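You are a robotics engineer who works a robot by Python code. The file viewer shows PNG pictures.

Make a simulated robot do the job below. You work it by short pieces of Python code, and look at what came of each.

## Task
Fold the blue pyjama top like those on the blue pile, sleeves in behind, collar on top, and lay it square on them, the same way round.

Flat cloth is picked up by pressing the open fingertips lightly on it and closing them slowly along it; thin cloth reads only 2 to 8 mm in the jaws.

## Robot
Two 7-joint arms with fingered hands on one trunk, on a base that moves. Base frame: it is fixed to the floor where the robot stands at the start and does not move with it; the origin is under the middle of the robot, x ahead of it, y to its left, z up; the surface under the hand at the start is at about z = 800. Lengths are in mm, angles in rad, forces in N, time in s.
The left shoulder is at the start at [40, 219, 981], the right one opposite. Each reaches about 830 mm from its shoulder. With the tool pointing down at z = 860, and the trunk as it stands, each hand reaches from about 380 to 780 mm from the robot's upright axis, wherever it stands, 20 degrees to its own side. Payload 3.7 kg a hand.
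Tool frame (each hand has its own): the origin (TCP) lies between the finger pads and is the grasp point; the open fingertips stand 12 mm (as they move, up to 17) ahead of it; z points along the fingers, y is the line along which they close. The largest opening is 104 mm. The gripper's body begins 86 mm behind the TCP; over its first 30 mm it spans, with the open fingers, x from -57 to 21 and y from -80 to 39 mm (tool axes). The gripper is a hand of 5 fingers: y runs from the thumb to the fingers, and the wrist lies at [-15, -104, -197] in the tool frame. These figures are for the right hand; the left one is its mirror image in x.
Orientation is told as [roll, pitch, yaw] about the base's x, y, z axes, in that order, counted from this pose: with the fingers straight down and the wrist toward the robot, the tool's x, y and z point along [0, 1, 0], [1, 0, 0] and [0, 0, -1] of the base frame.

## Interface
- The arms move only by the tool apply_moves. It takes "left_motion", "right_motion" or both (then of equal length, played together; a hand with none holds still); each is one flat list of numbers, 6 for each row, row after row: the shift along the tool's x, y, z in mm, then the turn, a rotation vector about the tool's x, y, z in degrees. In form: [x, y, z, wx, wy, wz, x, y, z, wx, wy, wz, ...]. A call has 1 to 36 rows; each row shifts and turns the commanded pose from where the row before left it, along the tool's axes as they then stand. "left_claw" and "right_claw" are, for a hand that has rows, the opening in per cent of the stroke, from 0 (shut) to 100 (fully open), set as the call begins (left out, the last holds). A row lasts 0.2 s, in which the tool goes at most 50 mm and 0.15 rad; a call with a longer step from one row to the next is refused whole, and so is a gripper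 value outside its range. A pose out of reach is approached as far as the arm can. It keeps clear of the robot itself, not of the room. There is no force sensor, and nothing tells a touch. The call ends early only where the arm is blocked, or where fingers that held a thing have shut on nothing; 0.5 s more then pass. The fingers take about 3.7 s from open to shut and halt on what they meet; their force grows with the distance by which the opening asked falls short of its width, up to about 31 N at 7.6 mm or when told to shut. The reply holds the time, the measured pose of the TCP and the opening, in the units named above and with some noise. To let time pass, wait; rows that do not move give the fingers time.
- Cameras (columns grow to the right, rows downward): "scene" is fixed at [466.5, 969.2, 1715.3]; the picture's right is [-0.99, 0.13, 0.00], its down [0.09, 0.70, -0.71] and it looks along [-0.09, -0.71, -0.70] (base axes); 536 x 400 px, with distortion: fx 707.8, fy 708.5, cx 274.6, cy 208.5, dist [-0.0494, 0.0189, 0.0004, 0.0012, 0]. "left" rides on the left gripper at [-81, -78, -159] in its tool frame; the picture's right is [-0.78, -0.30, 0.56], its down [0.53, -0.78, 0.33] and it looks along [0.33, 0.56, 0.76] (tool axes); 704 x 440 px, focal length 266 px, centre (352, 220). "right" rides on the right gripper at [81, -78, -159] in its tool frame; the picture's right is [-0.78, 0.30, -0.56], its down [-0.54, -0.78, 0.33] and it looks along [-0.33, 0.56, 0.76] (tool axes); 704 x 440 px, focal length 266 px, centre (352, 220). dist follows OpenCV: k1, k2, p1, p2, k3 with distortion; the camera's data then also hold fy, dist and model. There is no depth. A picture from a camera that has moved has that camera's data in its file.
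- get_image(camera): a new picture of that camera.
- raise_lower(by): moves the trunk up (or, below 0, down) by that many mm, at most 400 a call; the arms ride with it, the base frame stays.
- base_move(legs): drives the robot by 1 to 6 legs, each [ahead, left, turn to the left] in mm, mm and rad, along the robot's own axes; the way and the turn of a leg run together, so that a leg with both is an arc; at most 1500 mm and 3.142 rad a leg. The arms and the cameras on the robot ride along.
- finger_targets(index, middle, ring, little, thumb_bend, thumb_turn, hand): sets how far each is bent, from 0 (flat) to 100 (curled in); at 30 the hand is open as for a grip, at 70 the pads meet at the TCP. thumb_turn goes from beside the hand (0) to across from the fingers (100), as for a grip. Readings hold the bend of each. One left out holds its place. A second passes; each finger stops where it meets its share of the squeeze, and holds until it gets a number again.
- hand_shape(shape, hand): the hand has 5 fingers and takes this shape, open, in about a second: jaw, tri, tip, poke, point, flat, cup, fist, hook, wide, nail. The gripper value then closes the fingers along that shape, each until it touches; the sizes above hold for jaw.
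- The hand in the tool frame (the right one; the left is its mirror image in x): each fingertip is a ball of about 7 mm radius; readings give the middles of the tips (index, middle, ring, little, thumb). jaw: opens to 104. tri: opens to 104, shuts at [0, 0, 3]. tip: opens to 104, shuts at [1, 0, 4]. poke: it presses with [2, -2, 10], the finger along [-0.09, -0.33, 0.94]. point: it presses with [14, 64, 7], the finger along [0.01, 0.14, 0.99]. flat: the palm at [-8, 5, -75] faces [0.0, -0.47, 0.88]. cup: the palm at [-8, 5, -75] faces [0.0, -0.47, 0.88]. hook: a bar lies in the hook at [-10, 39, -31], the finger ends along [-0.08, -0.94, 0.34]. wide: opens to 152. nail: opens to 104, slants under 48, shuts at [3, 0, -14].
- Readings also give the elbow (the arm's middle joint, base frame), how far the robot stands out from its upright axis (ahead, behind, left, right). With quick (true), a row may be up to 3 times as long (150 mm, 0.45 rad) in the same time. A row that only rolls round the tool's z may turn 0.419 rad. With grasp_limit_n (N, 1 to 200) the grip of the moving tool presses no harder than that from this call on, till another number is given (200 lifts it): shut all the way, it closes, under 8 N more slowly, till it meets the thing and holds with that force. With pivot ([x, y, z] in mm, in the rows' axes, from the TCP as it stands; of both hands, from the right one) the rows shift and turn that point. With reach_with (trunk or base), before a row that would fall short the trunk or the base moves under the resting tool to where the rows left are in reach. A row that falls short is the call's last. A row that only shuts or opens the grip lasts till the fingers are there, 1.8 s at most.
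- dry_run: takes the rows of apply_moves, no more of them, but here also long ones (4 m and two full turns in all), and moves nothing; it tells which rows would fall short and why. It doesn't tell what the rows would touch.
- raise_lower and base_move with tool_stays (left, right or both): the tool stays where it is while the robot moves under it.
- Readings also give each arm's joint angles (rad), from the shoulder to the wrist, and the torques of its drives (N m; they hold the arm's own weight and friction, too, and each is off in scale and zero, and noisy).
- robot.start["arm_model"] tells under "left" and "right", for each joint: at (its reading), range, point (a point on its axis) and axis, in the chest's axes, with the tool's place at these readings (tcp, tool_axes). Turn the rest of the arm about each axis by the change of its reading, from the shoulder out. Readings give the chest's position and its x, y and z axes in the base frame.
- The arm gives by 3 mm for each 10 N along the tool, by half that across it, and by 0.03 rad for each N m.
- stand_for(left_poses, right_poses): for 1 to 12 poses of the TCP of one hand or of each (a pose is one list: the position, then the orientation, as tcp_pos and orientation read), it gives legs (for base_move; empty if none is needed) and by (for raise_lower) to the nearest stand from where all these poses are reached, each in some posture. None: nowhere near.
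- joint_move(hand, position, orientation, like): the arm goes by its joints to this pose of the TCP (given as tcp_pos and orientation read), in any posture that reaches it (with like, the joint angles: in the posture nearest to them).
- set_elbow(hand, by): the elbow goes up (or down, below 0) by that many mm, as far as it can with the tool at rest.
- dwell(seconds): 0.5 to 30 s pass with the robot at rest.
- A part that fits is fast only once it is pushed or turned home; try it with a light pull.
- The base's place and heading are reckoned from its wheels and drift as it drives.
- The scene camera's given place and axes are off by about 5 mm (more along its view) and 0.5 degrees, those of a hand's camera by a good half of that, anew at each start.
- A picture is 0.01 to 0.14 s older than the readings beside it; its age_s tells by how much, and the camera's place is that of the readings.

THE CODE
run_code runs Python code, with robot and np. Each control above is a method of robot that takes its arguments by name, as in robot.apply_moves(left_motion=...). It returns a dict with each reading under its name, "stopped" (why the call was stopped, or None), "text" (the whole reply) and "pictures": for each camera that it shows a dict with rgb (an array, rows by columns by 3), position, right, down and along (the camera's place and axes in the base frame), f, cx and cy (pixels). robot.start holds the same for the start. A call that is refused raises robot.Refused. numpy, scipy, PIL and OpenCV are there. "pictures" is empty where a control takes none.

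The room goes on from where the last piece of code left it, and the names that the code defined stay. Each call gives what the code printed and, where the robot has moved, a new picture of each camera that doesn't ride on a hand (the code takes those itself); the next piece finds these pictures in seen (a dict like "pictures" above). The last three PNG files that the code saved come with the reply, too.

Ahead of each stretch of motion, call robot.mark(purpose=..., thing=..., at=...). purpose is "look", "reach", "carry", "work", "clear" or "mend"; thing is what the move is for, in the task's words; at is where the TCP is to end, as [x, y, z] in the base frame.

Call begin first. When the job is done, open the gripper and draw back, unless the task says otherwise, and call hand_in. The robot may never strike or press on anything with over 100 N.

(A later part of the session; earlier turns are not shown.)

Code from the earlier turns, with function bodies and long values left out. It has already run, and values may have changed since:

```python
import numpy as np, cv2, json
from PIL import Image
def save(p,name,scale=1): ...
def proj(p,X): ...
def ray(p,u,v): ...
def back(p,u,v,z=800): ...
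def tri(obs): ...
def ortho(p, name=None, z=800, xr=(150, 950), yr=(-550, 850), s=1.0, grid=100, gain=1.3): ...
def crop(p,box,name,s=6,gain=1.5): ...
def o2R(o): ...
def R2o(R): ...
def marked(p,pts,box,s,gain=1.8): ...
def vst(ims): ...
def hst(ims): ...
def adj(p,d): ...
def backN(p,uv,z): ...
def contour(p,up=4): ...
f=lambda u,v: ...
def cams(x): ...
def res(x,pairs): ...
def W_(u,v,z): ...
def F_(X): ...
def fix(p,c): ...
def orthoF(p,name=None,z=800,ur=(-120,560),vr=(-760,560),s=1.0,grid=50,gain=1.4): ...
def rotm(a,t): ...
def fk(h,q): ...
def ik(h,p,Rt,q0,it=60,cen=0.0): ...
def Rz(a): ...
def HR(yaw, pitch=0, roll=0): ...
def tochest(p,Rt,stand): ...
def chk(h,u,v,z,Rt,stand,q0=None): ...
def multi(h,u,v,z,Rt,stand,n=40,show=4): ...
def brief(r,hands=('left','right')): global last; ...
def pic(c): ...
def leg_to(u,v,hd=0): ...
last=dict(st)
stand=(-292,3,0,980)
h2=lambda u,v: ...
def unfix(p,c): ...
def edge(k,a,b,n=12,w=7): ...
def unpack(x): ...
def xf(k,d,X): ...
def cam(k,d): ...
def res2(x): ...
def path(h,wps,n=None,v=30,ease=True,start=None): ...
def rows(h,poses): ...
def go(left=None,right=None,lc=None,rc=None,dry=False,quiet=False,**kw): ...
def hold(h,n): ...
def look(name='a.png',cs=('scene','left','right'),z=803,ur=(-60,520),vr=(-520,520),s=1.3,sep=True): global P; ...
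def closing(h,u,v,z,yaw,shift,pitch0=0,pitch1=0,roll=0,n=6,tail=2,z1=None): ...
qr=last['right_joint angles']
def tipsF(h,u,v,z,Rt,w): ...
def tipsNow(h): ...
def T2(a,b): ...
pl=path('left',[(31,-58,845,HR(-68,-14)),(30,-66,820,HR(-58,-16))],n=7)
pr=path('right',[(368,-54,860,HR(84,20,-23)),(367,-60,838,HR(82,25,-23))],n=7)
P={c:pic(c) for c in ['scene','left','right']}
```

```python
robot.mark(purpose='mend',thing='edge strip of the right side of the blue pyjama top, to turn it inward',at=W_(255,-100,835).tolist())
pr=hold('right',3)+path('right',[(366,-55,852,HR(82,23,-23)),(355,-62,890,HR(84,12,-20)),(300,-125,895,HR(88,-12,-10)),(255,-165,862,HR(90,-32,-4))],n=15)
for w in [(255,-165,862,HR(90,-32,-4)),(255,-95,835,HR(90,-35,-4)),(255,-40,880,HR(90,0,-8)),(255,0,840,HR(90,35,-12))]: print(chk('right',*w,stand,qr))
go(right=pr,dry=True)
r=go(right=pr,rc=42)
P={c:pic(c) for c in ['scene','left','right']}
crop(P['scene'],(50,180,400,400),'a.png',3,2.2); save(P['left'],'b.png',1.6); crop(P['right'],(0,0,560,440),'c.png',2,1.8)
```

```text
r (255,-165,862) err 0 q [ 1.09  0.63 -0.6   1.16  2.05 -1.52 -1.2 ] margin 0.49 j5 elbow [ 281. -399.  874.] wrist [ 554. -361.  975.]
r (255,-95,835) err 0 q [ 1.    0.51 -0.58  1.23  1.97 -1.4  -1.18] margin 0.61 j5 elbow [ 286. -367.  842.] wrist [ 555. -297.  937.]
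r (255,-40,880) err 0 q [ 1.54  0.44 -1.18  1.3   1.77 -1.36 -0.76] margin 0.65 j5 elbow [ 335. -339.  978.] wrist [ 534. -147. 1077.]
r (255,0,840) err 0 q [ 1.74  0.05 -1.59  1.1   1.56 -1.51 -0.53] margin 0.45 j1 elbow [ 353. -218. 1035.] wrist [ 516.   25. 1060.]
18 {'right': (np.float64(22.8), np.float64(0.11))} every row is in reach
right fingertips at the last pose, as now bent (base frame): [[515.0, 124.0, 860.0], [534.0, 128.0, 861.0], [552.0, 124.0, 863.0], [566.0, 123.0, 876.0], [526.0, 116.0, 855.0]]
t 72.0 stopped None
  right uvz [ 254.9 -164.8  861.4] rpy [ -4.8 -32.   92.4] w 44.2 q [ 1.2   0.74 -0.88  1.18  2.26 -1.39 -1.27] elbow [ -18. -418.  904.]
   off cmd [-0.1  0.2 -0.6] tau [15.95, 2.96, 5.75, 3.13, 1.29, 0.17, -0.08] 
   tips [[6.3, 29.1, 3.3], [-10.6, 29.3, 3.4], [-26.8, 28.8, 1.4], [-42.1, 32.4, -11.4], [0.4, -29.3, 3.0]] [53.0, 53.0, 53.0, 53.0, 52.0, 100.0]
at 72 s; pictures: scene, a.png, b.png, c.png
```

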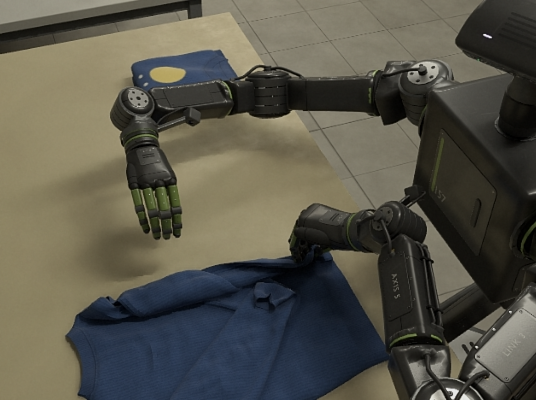

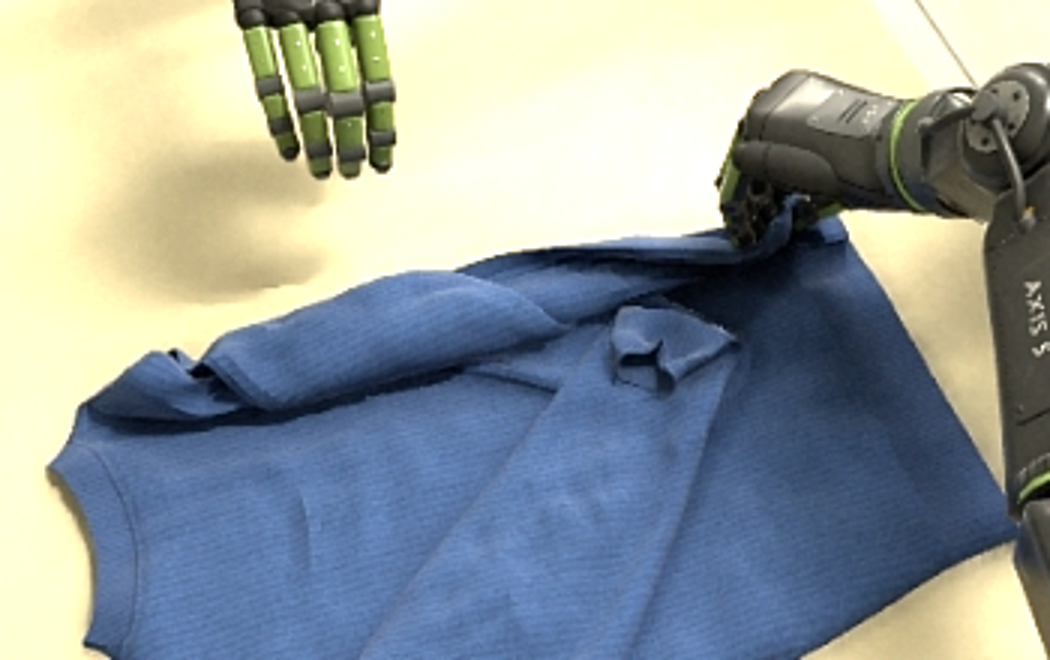

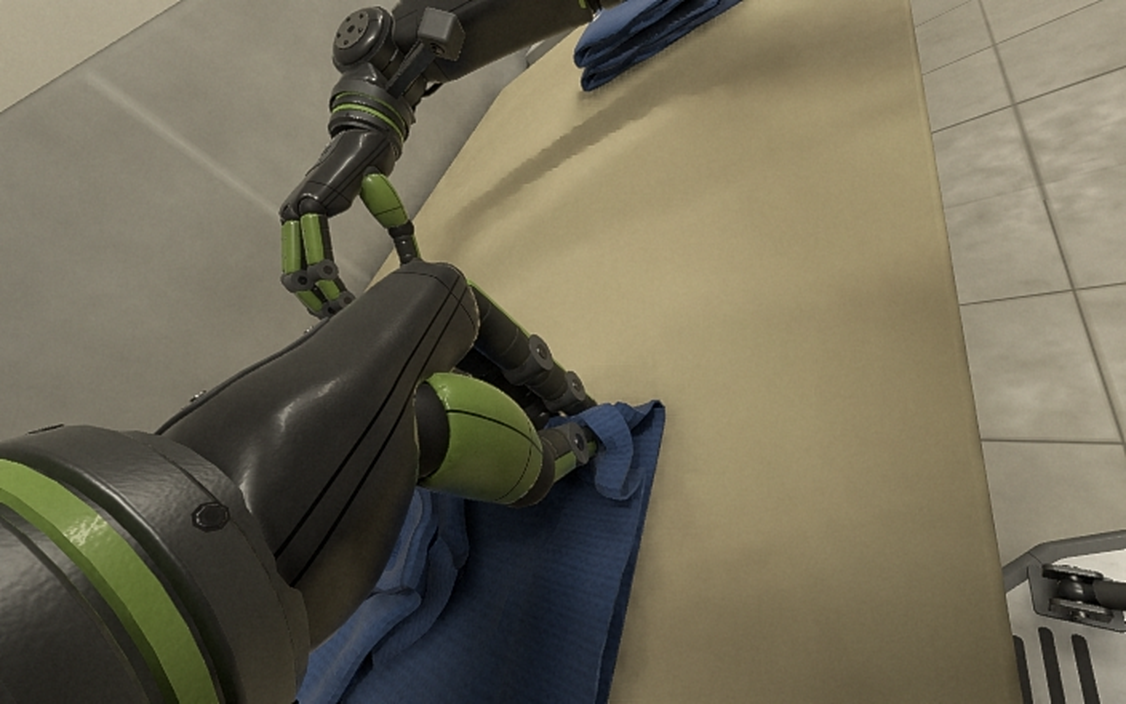

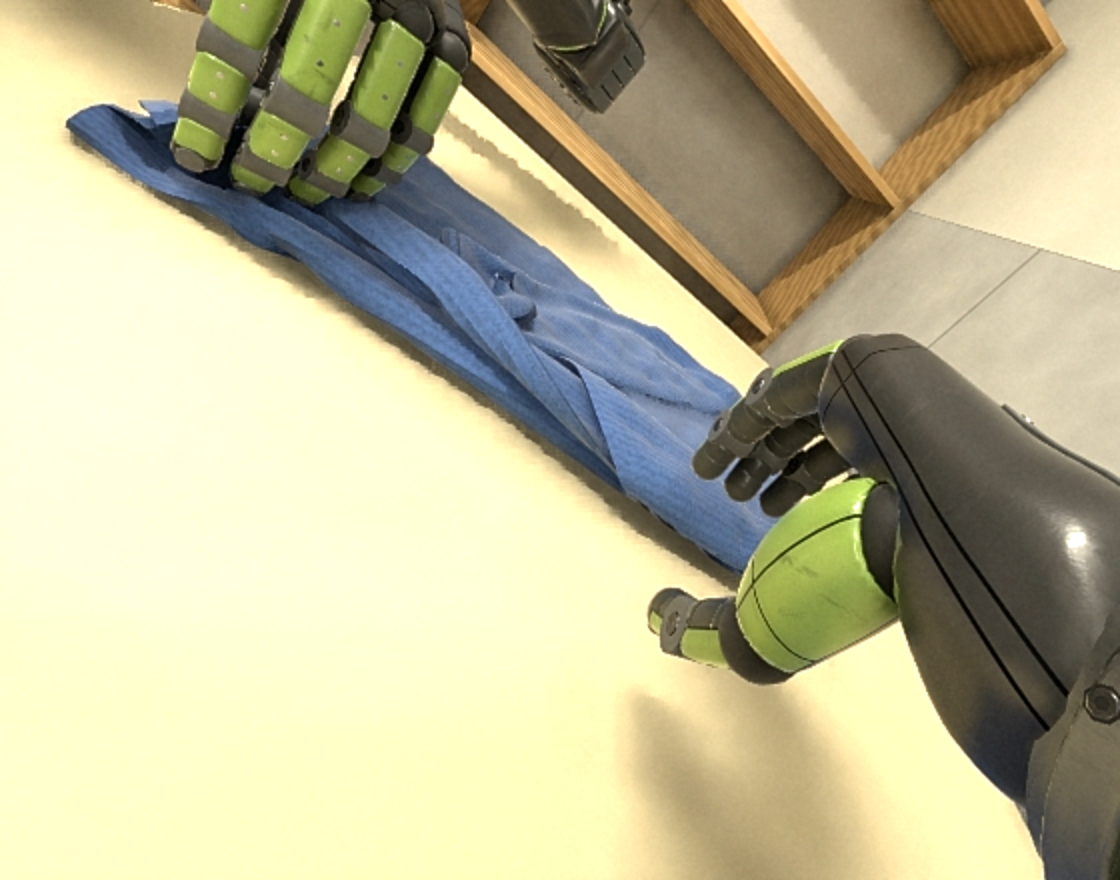

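```python
def gridcrop(p,box,name,s=5,gain=1.9,step=20):
    im=Image.fromarray(np.clip(p['rgb'].astype(float)*gain,0,255).astype(np.uint8)).crop(box)
    im=np.array(im.resize((im.width*s,im.height*s),Image.BICUBIC))
    for x in range((box[0]//step+1)*step,box[2],step):
        c=int((x-box[0]+.5)*s); cv2.line(im,(c,0),(c,8),(255,0,0),1); cv2.putText(im,str(x),(c-12,20),0,.4,(255,0,0),1)
    for y in range((box[1]//step+1)*step,box[3],step):
        c=int((y-box[1]+.5)*s); cv2.line(im,(0,c),(8,c),(255,0,0),1); cv2.putText(im,str(y),(10,c+4),0,.4,(255,0,0),1)
    if name: Image.fromarray(im).save(name)
    return im
def epi(im,box,s,p,q,uvq,zr=(795,870)):
    for z in np.arange(zr[0],zr[1]+1,5):
        c=((proj(p,back(q,*uvq,z))-box[:2]+.5)*s).astype(int); cv2.circle(im,(int(c[0]),int(c[1])),3 if z%20==0 else 1,(255,0,0) if z!=800 else (0,255,0),-1)
box=(140,80,400,310); im=gridcrop(P['right'],box,None,5)
for uv in [(202,270.3),(219,264),(190,269.5),(160,276),(250,259)]:
    epi(im,box,5,P['right'],P['scene'],uv); print(uv,F_(back(P['scene'],*uv,810)).round(),F_(back(P['scene'],*uv,830)).round())
Image.fromarray(im).save('a.png')
gridcrop(P['scene'],(60,235,350,335),'b.png',5,2.3)
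```

```text
(202, 270.3) [ 219. -100.  810.] [222. -83. 830.]
(219, 264) [ 188. -104.  810.] [192. -87. 830.]
(190, 269.5) [ 237. -109.  810.] [240. -92. 830.]
(160, 276) [ 288. -112.  810.] [290. -95. 830.]
(250, 259) [135. -97. 810.] [140. -79. 830.]
at 72 s; pictures: a.png, b.png
```

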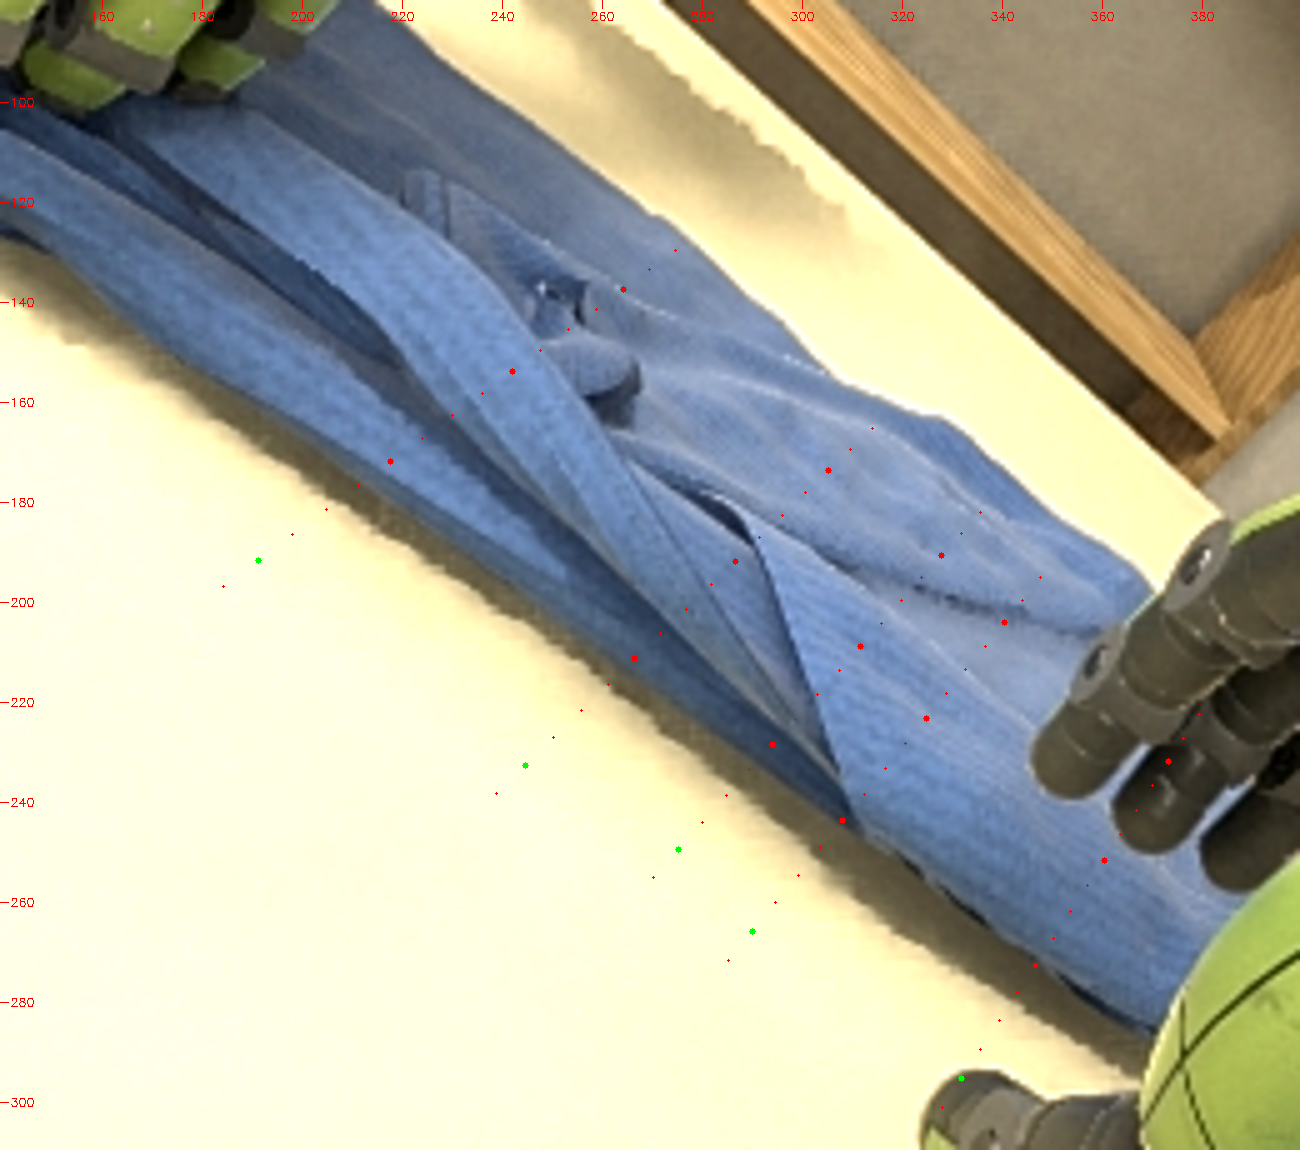

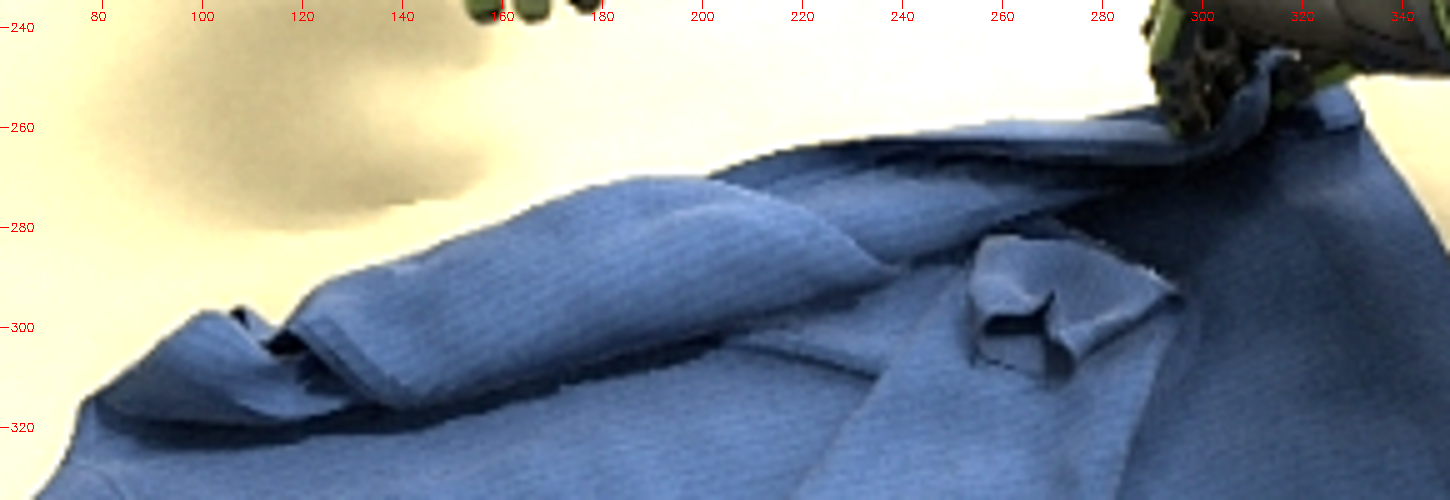

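```python
print('cam',F_(P['right']['position']).round())
for n,uv in dict(hemfold=(33.5,62),c1=(135,125),c2=(176,152),c3=(220,180),c4=(266,212),c5=(308,243),e1=(330,257),e2=(370,286),edge130=(212,141),edge180=(260,194),armpit=(307,235),shadow=(300,248),shadow2=(345,285)).items():
    print(n,[F_(back(P['right'],*uv,z)).round()[:2] for z in (802,807,815,825,835)])
for n,uv in dict(hemfold=(328,252),sh=(76,314),sh2=(102,297),ridge=(238,288),ridge2=(138,316),ridge3=(190,304)).items():
    print(n,[F_(back(P['scene'],*uv,z)).round()[:2] for z in (802,807,815,825,835)])
print([F_(back(P['left'],662/1.6,401/1.6,z)).round() for z in (798,803,808)])
Rm=o2R(last['right_orientation']); tp=np.array(last['right_tcp_pos'])+np.array(last['right_fingertips'])@Rm.T
Image.fromarray(hst([marked(P['scene'],tp,(125,170,205,250),8),orthoF(P['scene'],z=812,ur=(-20,480),vr=(-150,200),s=1.8,gain=2.0,grid=25)])).save('a.png')
```

```text
cam [ 165. -316.  949.]
hemfold [array([ -3., -81.]), array([  3., -89.]), array([  12., -102.]), array([  23., -118.]), array([  35., -134.])]
c1 [array([ 64., -73.]), array([ 67., -81.]), array([ 73., -94.]), array([  80., -111.]), array([  87., -127.])]
c2 [array([ 99., -71.]), array([101., -79.]), array([104., -92.]), array([ 109., -109.]), array([ 114., -126.])]
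c3 [array([140., -67.]), array([141., -75.]), array([143., -89.]), array([ 144., -106.]), array([ 146., -122.])]
c4 [array([193., -66.]), array([192., -75.]), array([191., -88.]), array([ 189., -105.]), array([ 187., -122.])]
c5 [array([249., -69.]), array([246., -78.]), array([241., -91.]), array([ 236., -108.]), array([ 230., -124.])]
e1 [array([281., -67.]), array([277., -75.]), array([270., -89.]), array([ 263., -106.]), array([ 255., -123.])]
e2 [array([346., -69.]), array([340., -77.]), array([330., -91.]), array([ 317., -107.]), array([ 305., -124.])]
edge130 [array([105.,  -7.]), array([107., -18.]), array([110., -35.]), array([114., -55.]), array([118., -76.])]
edge180 [array([178., -42.]), array([178., -51.]), array([177., -66.]), array([176., -85.]), array([ 175., -103.])]
armpit [array([246., -56.]), array([243., -65.]), array([238., -79.]), array([233., -97.]), array([ 228., -114.])]
shadow [array([241., -87.]), array([238., -94.]), array([ 234., -107.]), array([ 229., -122.]), array([ 224., -138.])]
shadow2 [array([303., -97.]), array([ 299., -104.]), array([ 291., -116.]), array([ 282., -131.]), array([ 272., -146.])]
hemfold [array([  0., -72.]), array([  2., -68.]), array([  5., -61.]), array([ 10., -53.]), array([ 14., -45.])]
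sh [array([434., -88.]), array([433., -84.]), array([433., -77.]), array([432., -68.]), array([432., -60.])]
sh2 [array([ 388., -108.]), array([ 388., -104.]), array([388., -97.]), array([388., -88.]), array([387., -80.])]
ridge [array([172., -49.]), array([173., -45.]), array([175., -39.]), array([177., -31.]), array([179., -23.])]
ridge2 [array([341., -50.]), array([341., -46.]), array([341., -39.]), array([341., -31.]), array([342., -23.])]
ridge3 [array([256., -44.]), array([256., -40.]), array([257., -34.]), array([259., -26.]), array([260., -18.])]
[array([  2., -91., 798.]), array([ -1., -88., 803.]), array([ -5., -85., 808.])]
at 72 s; pictures: a.png
```

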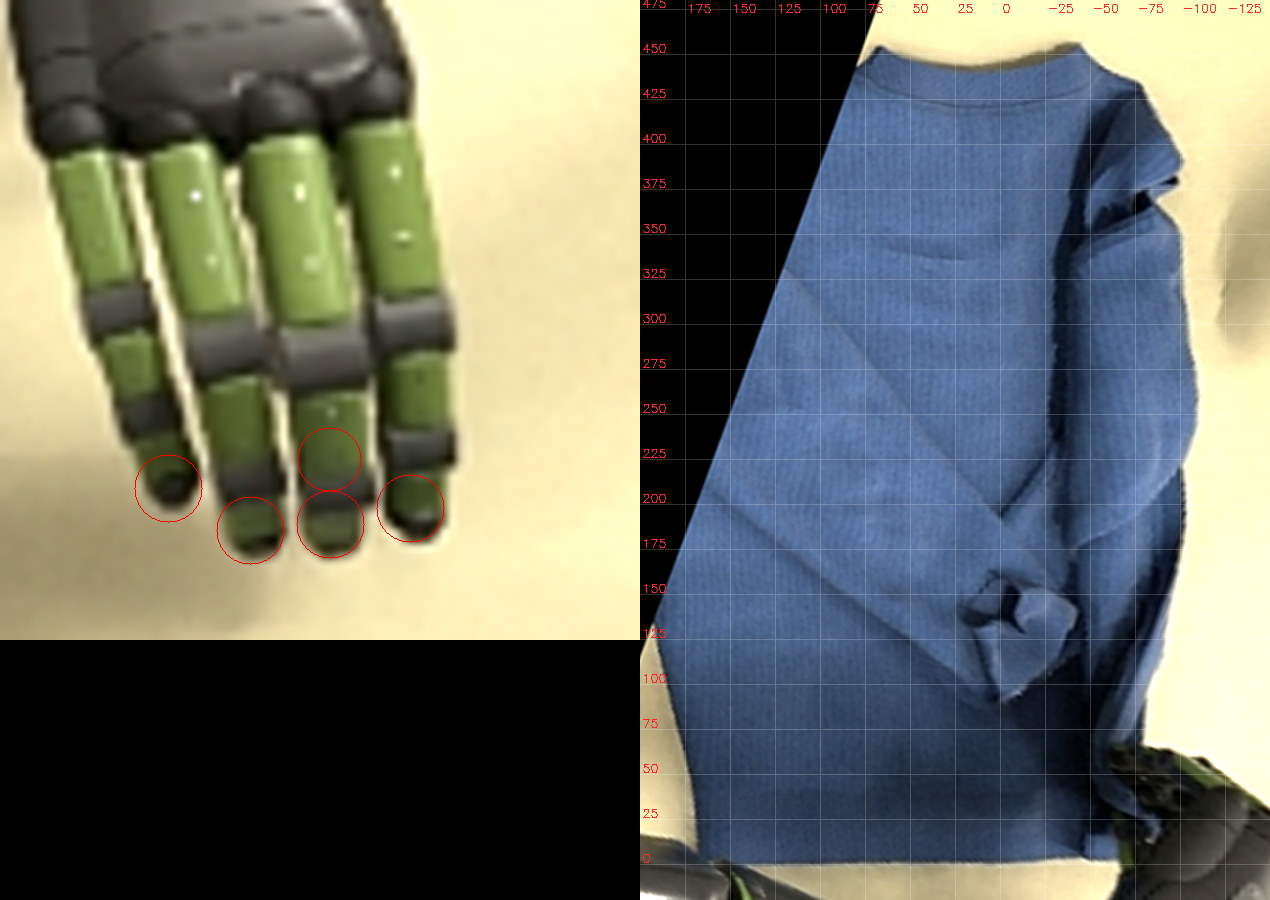

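```python
RB=HR(90,-33,-3)
print(tipsF('right',255,-95,829,RB,44))
r=go(right=path('right',[(255,-125,842,RB),(255,-97,829,RB)],n=5))
print(tipsNow('right'))
P={c:pic(c) for c in ['scene','right']}
box=(160,120,420,350); im=gridcrop(P['right'],box,None,4)
for uv in [(202,270.3),(190,269.5),(175,271),(160,276)]: epi(im,box,4,P['right'],P['scene'],uv)
Image.fromarray(im).save('a.png')
```

```text
[[ 248.4  -68.4  833.9]
 [ 265.3  -68.4  834.8]
 [ 281.1  -69.7  839.6]
 [ 296.5  -74.7  851.7]
 [ 256.  -117.9  803.2]]
t 73.9 stopped None
  right uvz [254.7 -96.7 829.2] rpy [ -3.6 -32.9  92.2] w 44.2 q [ 1.15  0.65 -0.93  1.24  2.23 -1.24 -1.25] elbow [  -6. -395.  884.]
   off cmd [-0.3  0.3  0.2] tau [15.86, 2.93, 5.97, 3.36, 1.29, 0.14, -0.09] 
   tips [[6.3, 29.1, 3.3], [-10.6, 29.3, 3.4], [-26.8, 28.8, 1.4], [-42.1, 32.4, -11.4], [0.4, -29.3, 3.0]] [53.0, 53.0, 53.0, 53.0, 52.0, 100.0]
[[ 247.6  -70.5  834.9]
 [ 264.5  -70.2  835.8]
 [ 280.6  -71.7  838.1]
 [ 295.2  -75.5  851.6]
 [ 255.3 -119.6  803.8]]
at 74 s; pictures: scene, a.png
```

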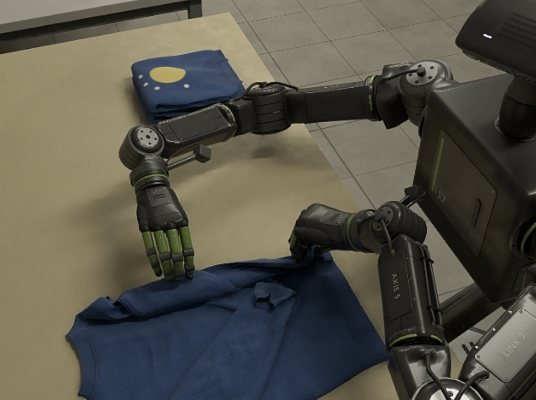

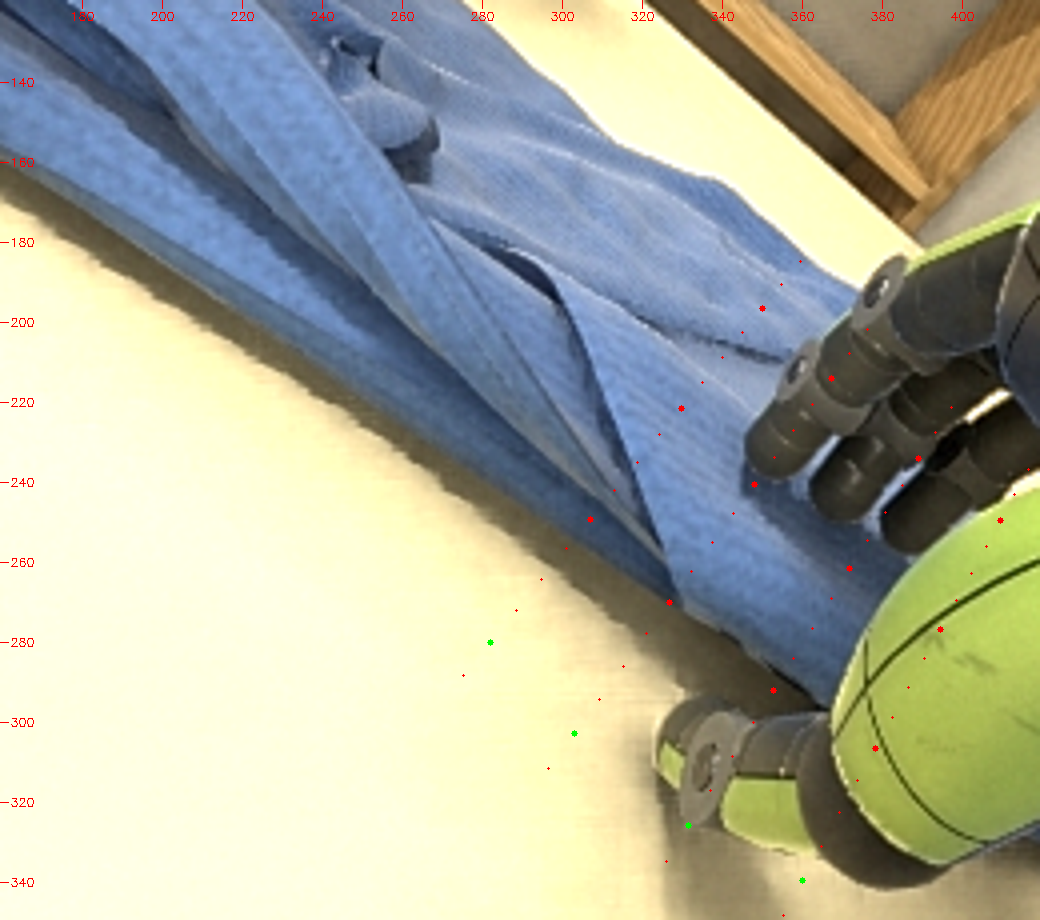

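```python
print(tipsF('right',255,-59,833,RB,60))
r=go(right=path('right',[(255,-82,833,RB),(255,-60,833,RB)],n=5),rc=58)
print(tipsNow('right'))
P={c:pic(c) for c in ['scene','right']}
gridcrop(P['right'],(200,160,420,370),'a.png',5)
```

```text
[[248.1 -25.7 842.3]
 [265.1 -25.7 843.2]
 [280.9 -27.  847.9]
 [296.3 -32.  860.1]
 [256.2 -88.7 802.8]]
t 75.2 stopped None
  right uvz [254.8 -60.7 833.4] rpy [ -3.6 -32.9  92.2] w 59.4 q [ 1.16  0.59 -0.95  1.26  2.19 -1.18 -1.19] elbow [   4. -379.  883.]
   off cmd [-0.2 -0.7  0.4] tau [16.47, 1.46, 5.84, 3.59, 1.11, 0.29, -0.04] 
   tips [[5.6, 36.6, 4.0], [-10.8, 36.8, 4.2], [-27.1, 36.4, 1.0], [-42.2, 39.6, -11.1], [0.5, -38.6, 3.5]] [47.0, 47.0, 47.0, 47.0, 47.0, 100.0]
[[248.2 -27.8 842.6]
 [264.6 -27.5 843.4]
 [280.8 -29.5 846.8]
 [295.2 -33.3 859.4]
 [255.7 -91.2 802.5]]
at 75 s; pictures: scene, a.png
```

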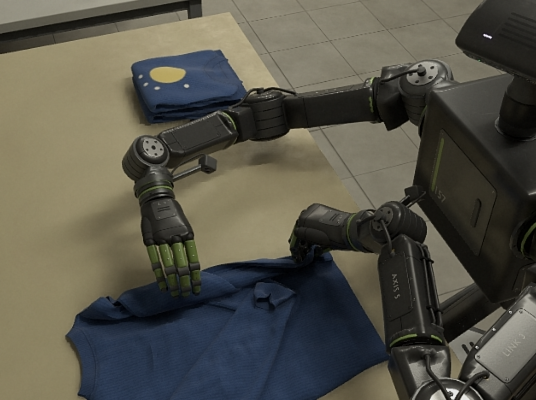

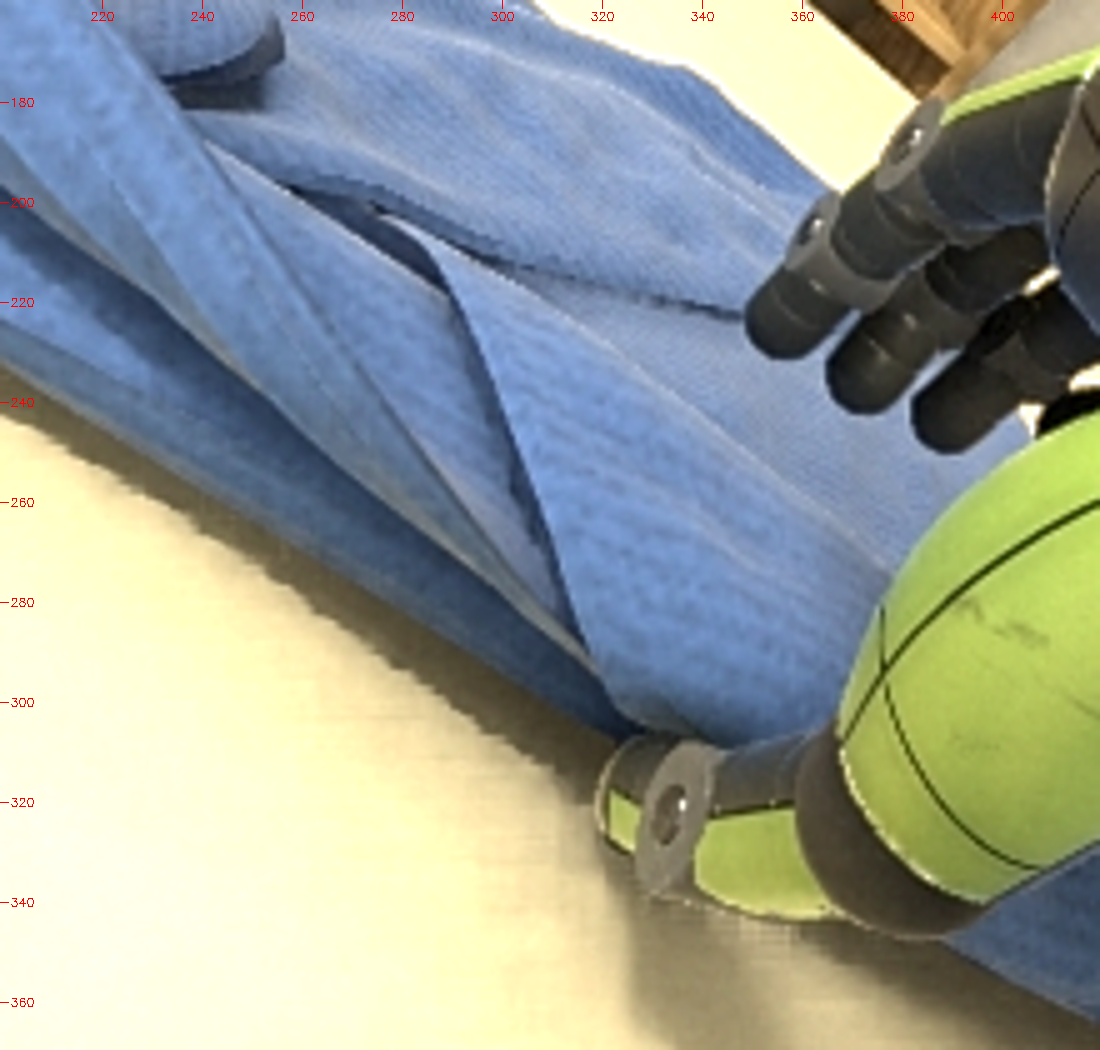

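```python
ts=np.arange(1,13)*0.2/2.1; fs=[0,.3,.6,1,1.2]
pr=[(W_(255,np.interp(f_,fs,[-60,-65,-70,-77,-77]),np.interp(f_,fs,[833,841,845,843,843])),RB) for f_ in ts]
r=go(right=pr,rc=0)
P={c:pic(c) for c in ['scene','right']}
gridcrop(P['right'],(200,160,420,370),'a.png',5); crop(P['scene'],(50,180,400,400),'b.png',3,2.2)
```

```text
t 78.3 stopped None
  right uvz [254.5 -77.6 843.1] rpy [ -3.6 -32.9  92.2] w 0.0 q [ 1.17  0.62 -0.92  1.26  2.2  -1.22 -1.19] elbow [   1. -387.  887.]
   off cmd [-0.5 -0.6  0.1] tau [16.06, 2.16, 5.86, 3.26, 1.21, 0.21, -0.08] 
   tips [[5.8, 3.7, 5.2], [-12.0, 1.3, 4.9], [-26.9, -1.0, 1.6], [-42.5, 2.4, -11.9], [-0.4, -11.5, 4.2]] [69.0, 71.0, 72.0, 72.0, 70.0, 100.0]
at 79 s; pictures: scene, a.png, b.png
```

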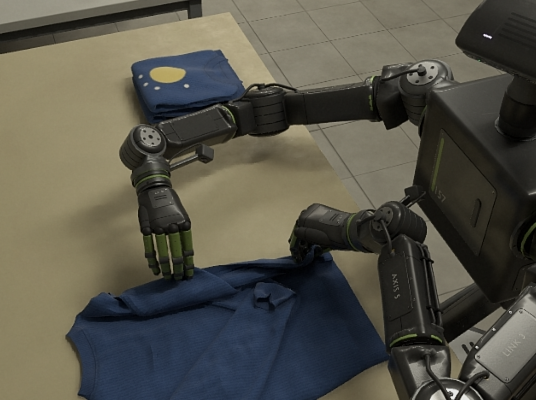

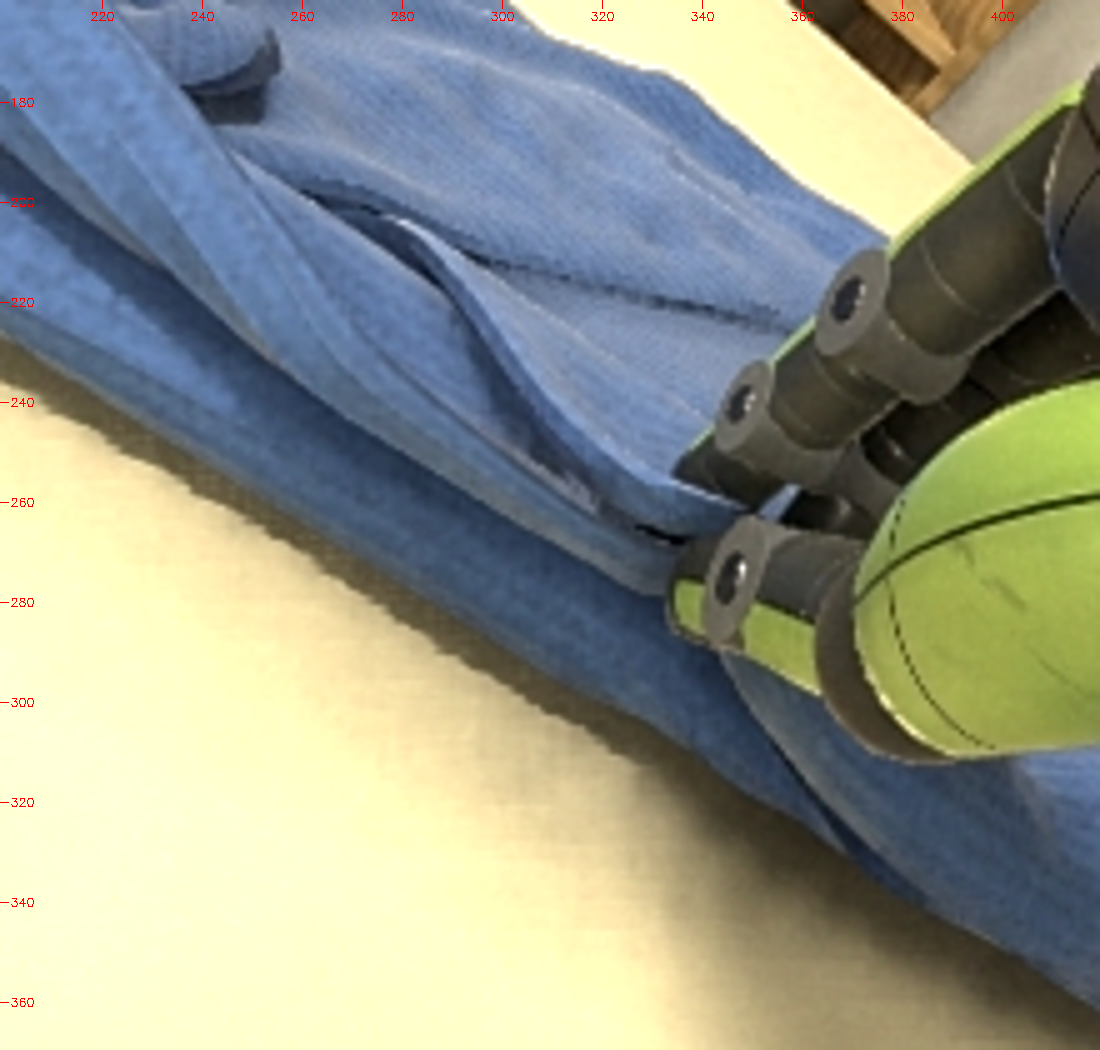

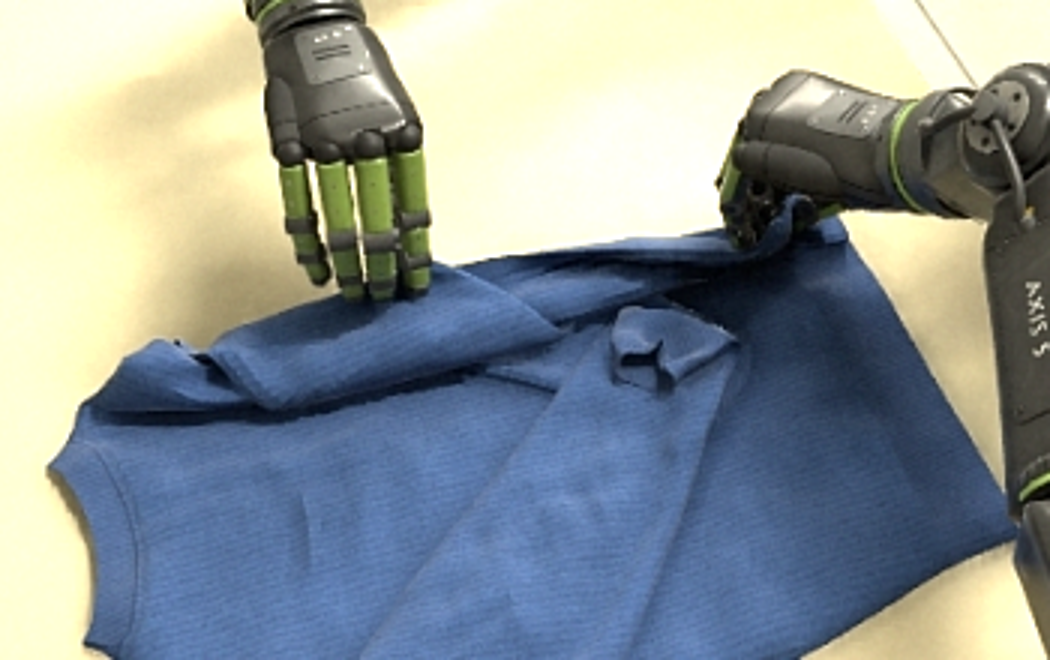

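```python
robot.mark(purpose='work',thing='right side of the blue pyjama top, folded in over the back',at=W_(255,-8,845).tolist())
pr=path('right',[(255,-62,870,HR(90,-20,-3)),(255,-40,882,HR(90,-3,-4)),(255,-19,868,HR(90,18,-6))],n=10)
go(right=pr,dry=True)
r=go(right=pr)
P={c:pic(c) for c in ['scene','left','right']}
save(P['right'],'a.png',1.6); crop(P['scene'],(50,180,400,400),'b.png',3,2.2); save(P['left'],'c.png',1.6)
```

```text
10 {'right': (np.float64(11.5), np.float64(0.131))} every row is in reach
right fingertips at the last pose, as now bent (base frame): [[487.0, 264.0, 861.0], [505.0, 264.0, 864.0], [520.0, 268.0, 870.0], [533.0, 277.0, 884.0], [495.0, 252.0, 867.0]]
t 80.9 stopped None
  right uvz [254.8 -18.3 868.5] rpy [-6.2 17.9 88.2] w 0.0 q [ 1.69  0.25 -1.4   1.16  1.72 -1.48 -0.65] elbow [  60. -273. 1022.]
   off cmd [-0.2  0.7  0.5] tau [17.86, 1.36, 5.9, 0.62, 0.31, 0.07, -0.12] 
   tips [[7.2, 5.3, 4.6], [-11.4, 0.6, 4.5], [-26.9, -1.0, 1.6], [-42.5, 2.4, -11.9], [1.2, -7.7, 4.6]] [68.0, 71.0, 72.0, 72.0, 70.0, 100.0]
at 81 s; pictures: scene, a.png, b.png, c.png
```

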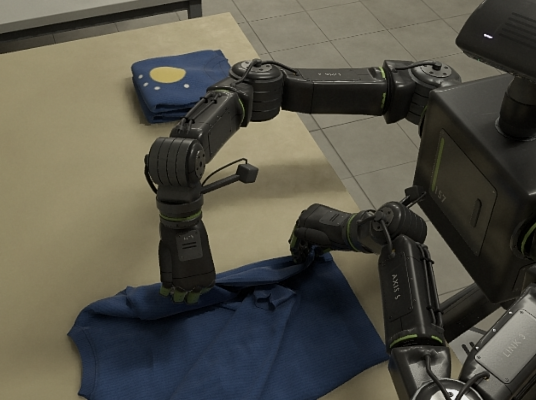

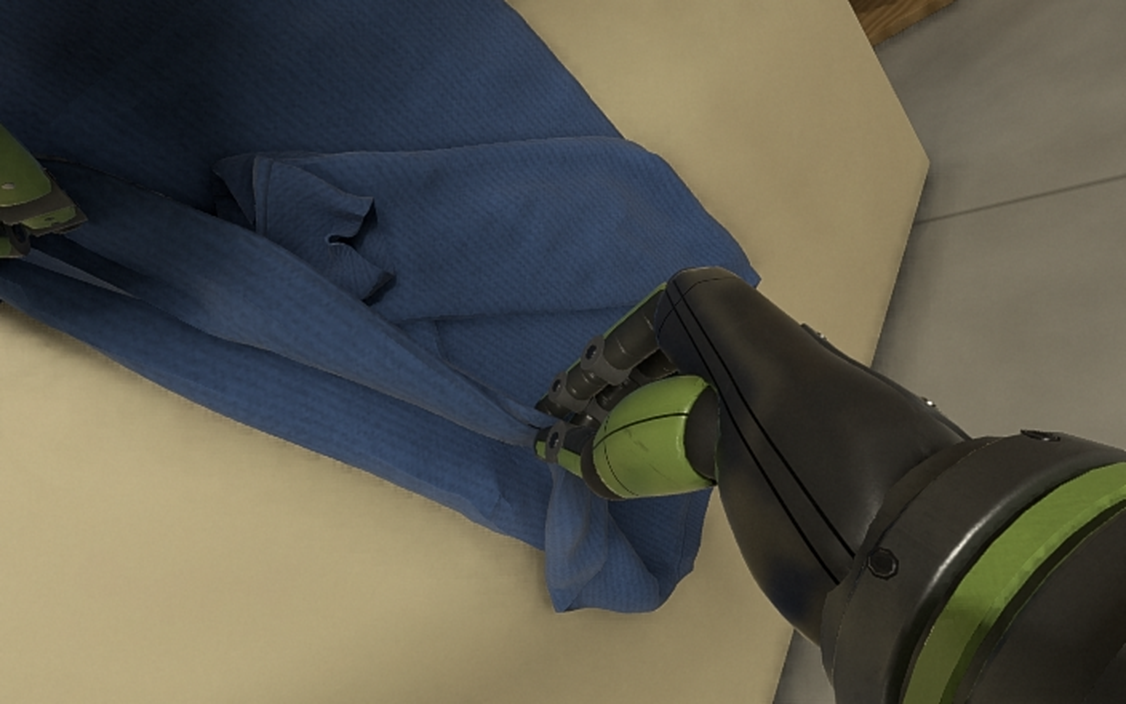

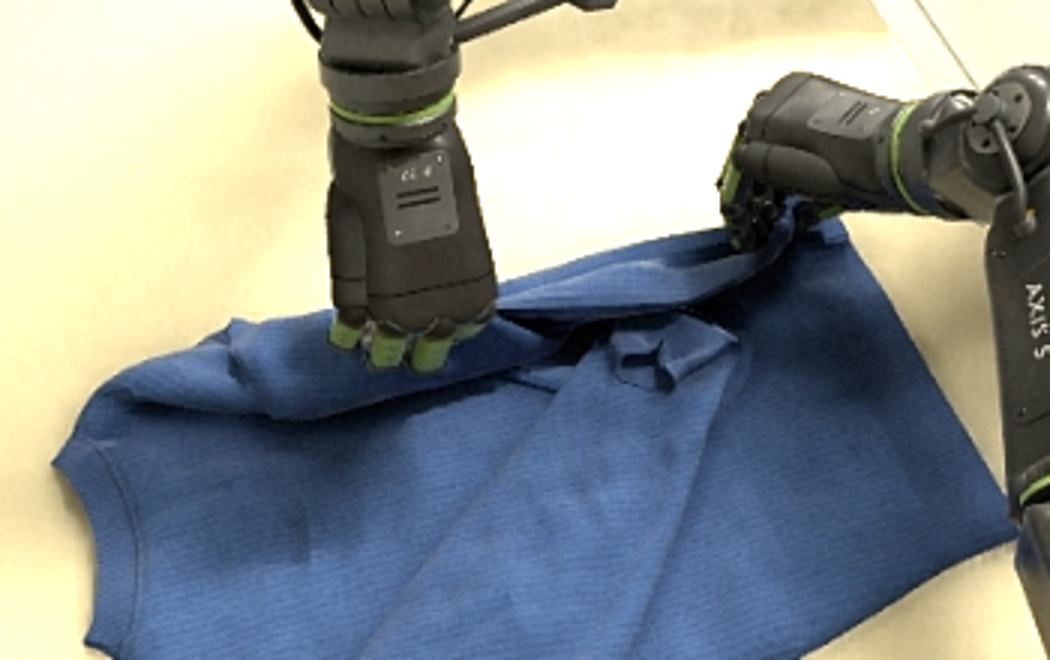

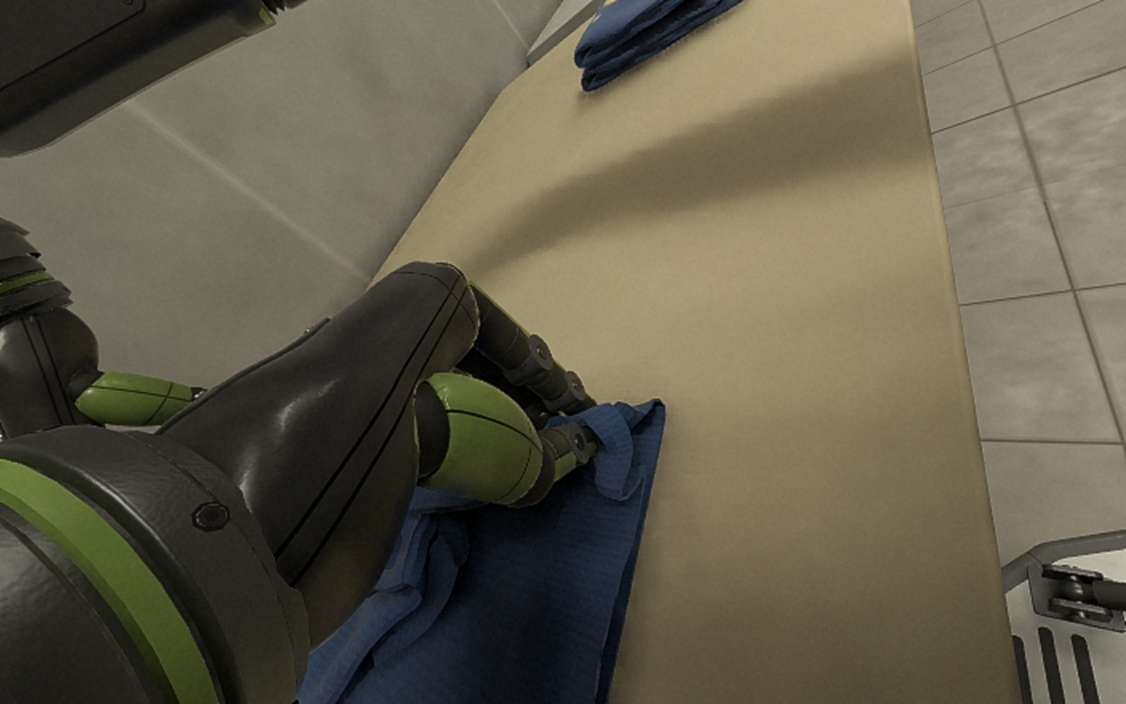

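```python
print(F_(P['right']['position']).round())
Image.fromarray(hst([orthoF(P['right'],z=812,ur=(-20,480),vr=(-150,220),s=1.9,gain=2.2,grid=25),orthoF(P['scene'],z=808,ur=(-20,480),vr=(-150,200),s=1.9,gain=2.2,grid=25)])).save('a.png')
```

```text
[ 154.  -44. 1037.]
at 81 s; pictures: a.png
```

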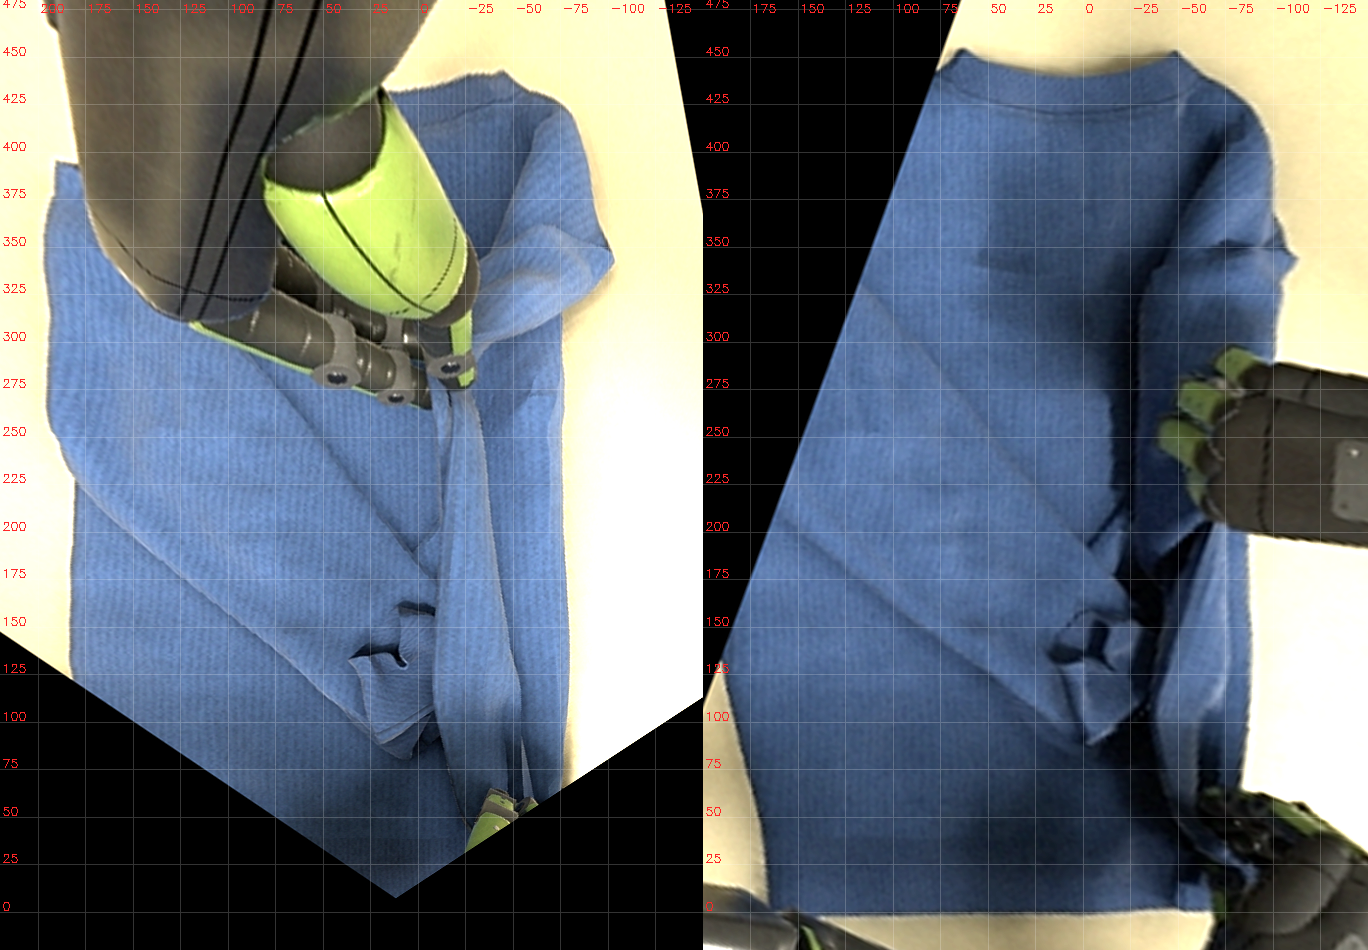

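```python
pr=path('right',[(255,-5,856,HR(90,30,-7)),(255,0,843,HR(90,38,-8))],n=5)
r=go(right=pr)
P={c:pic(c) for c in ['scene','left','right']}
save(P['right'],'a.png',1.6); crop(P['scene'],(50,180,400,400),'b.png',3,2.2)
Image.fromarray(hst([orthoF(P['right'],z=812,ur=(-20,480),vr=(-150,220),s=1.9,gain=2.2,grid=25),orthoF(P['scene'],z=808,ur=(-20,480),vr=(-150,200),s=1.9,gain=2.2,grid=25)])).save('c.png')
```

```text
t 83.1 stopped None
  right uvz [254.1   0.1 843.8] rpy [-10.1  37.3  83.7] w 0.0 q [ 1.74  0.   -1.56  1.    1.58 -1.61 -0.58] elbow [  62. -196. 1033.]
   off cmd [-0.9  0.1  0.8] tau [16.87, 1.61, 5.21, 0.26, 0.08, -0.15, -0.06] 
   tips [[7.2, 5.3, 4.6], [-11.4, 0.6, 4.5], [-26.9, -1.0, 1.6], [-42.5, 2.4, -11.9], [1.2, -7.7, 4.6]] [68.0, 71.0, 72.0, 72.0, 70.0, 100.0]
at 84 s; pictures: scene, a.png, b.png, c.png
```

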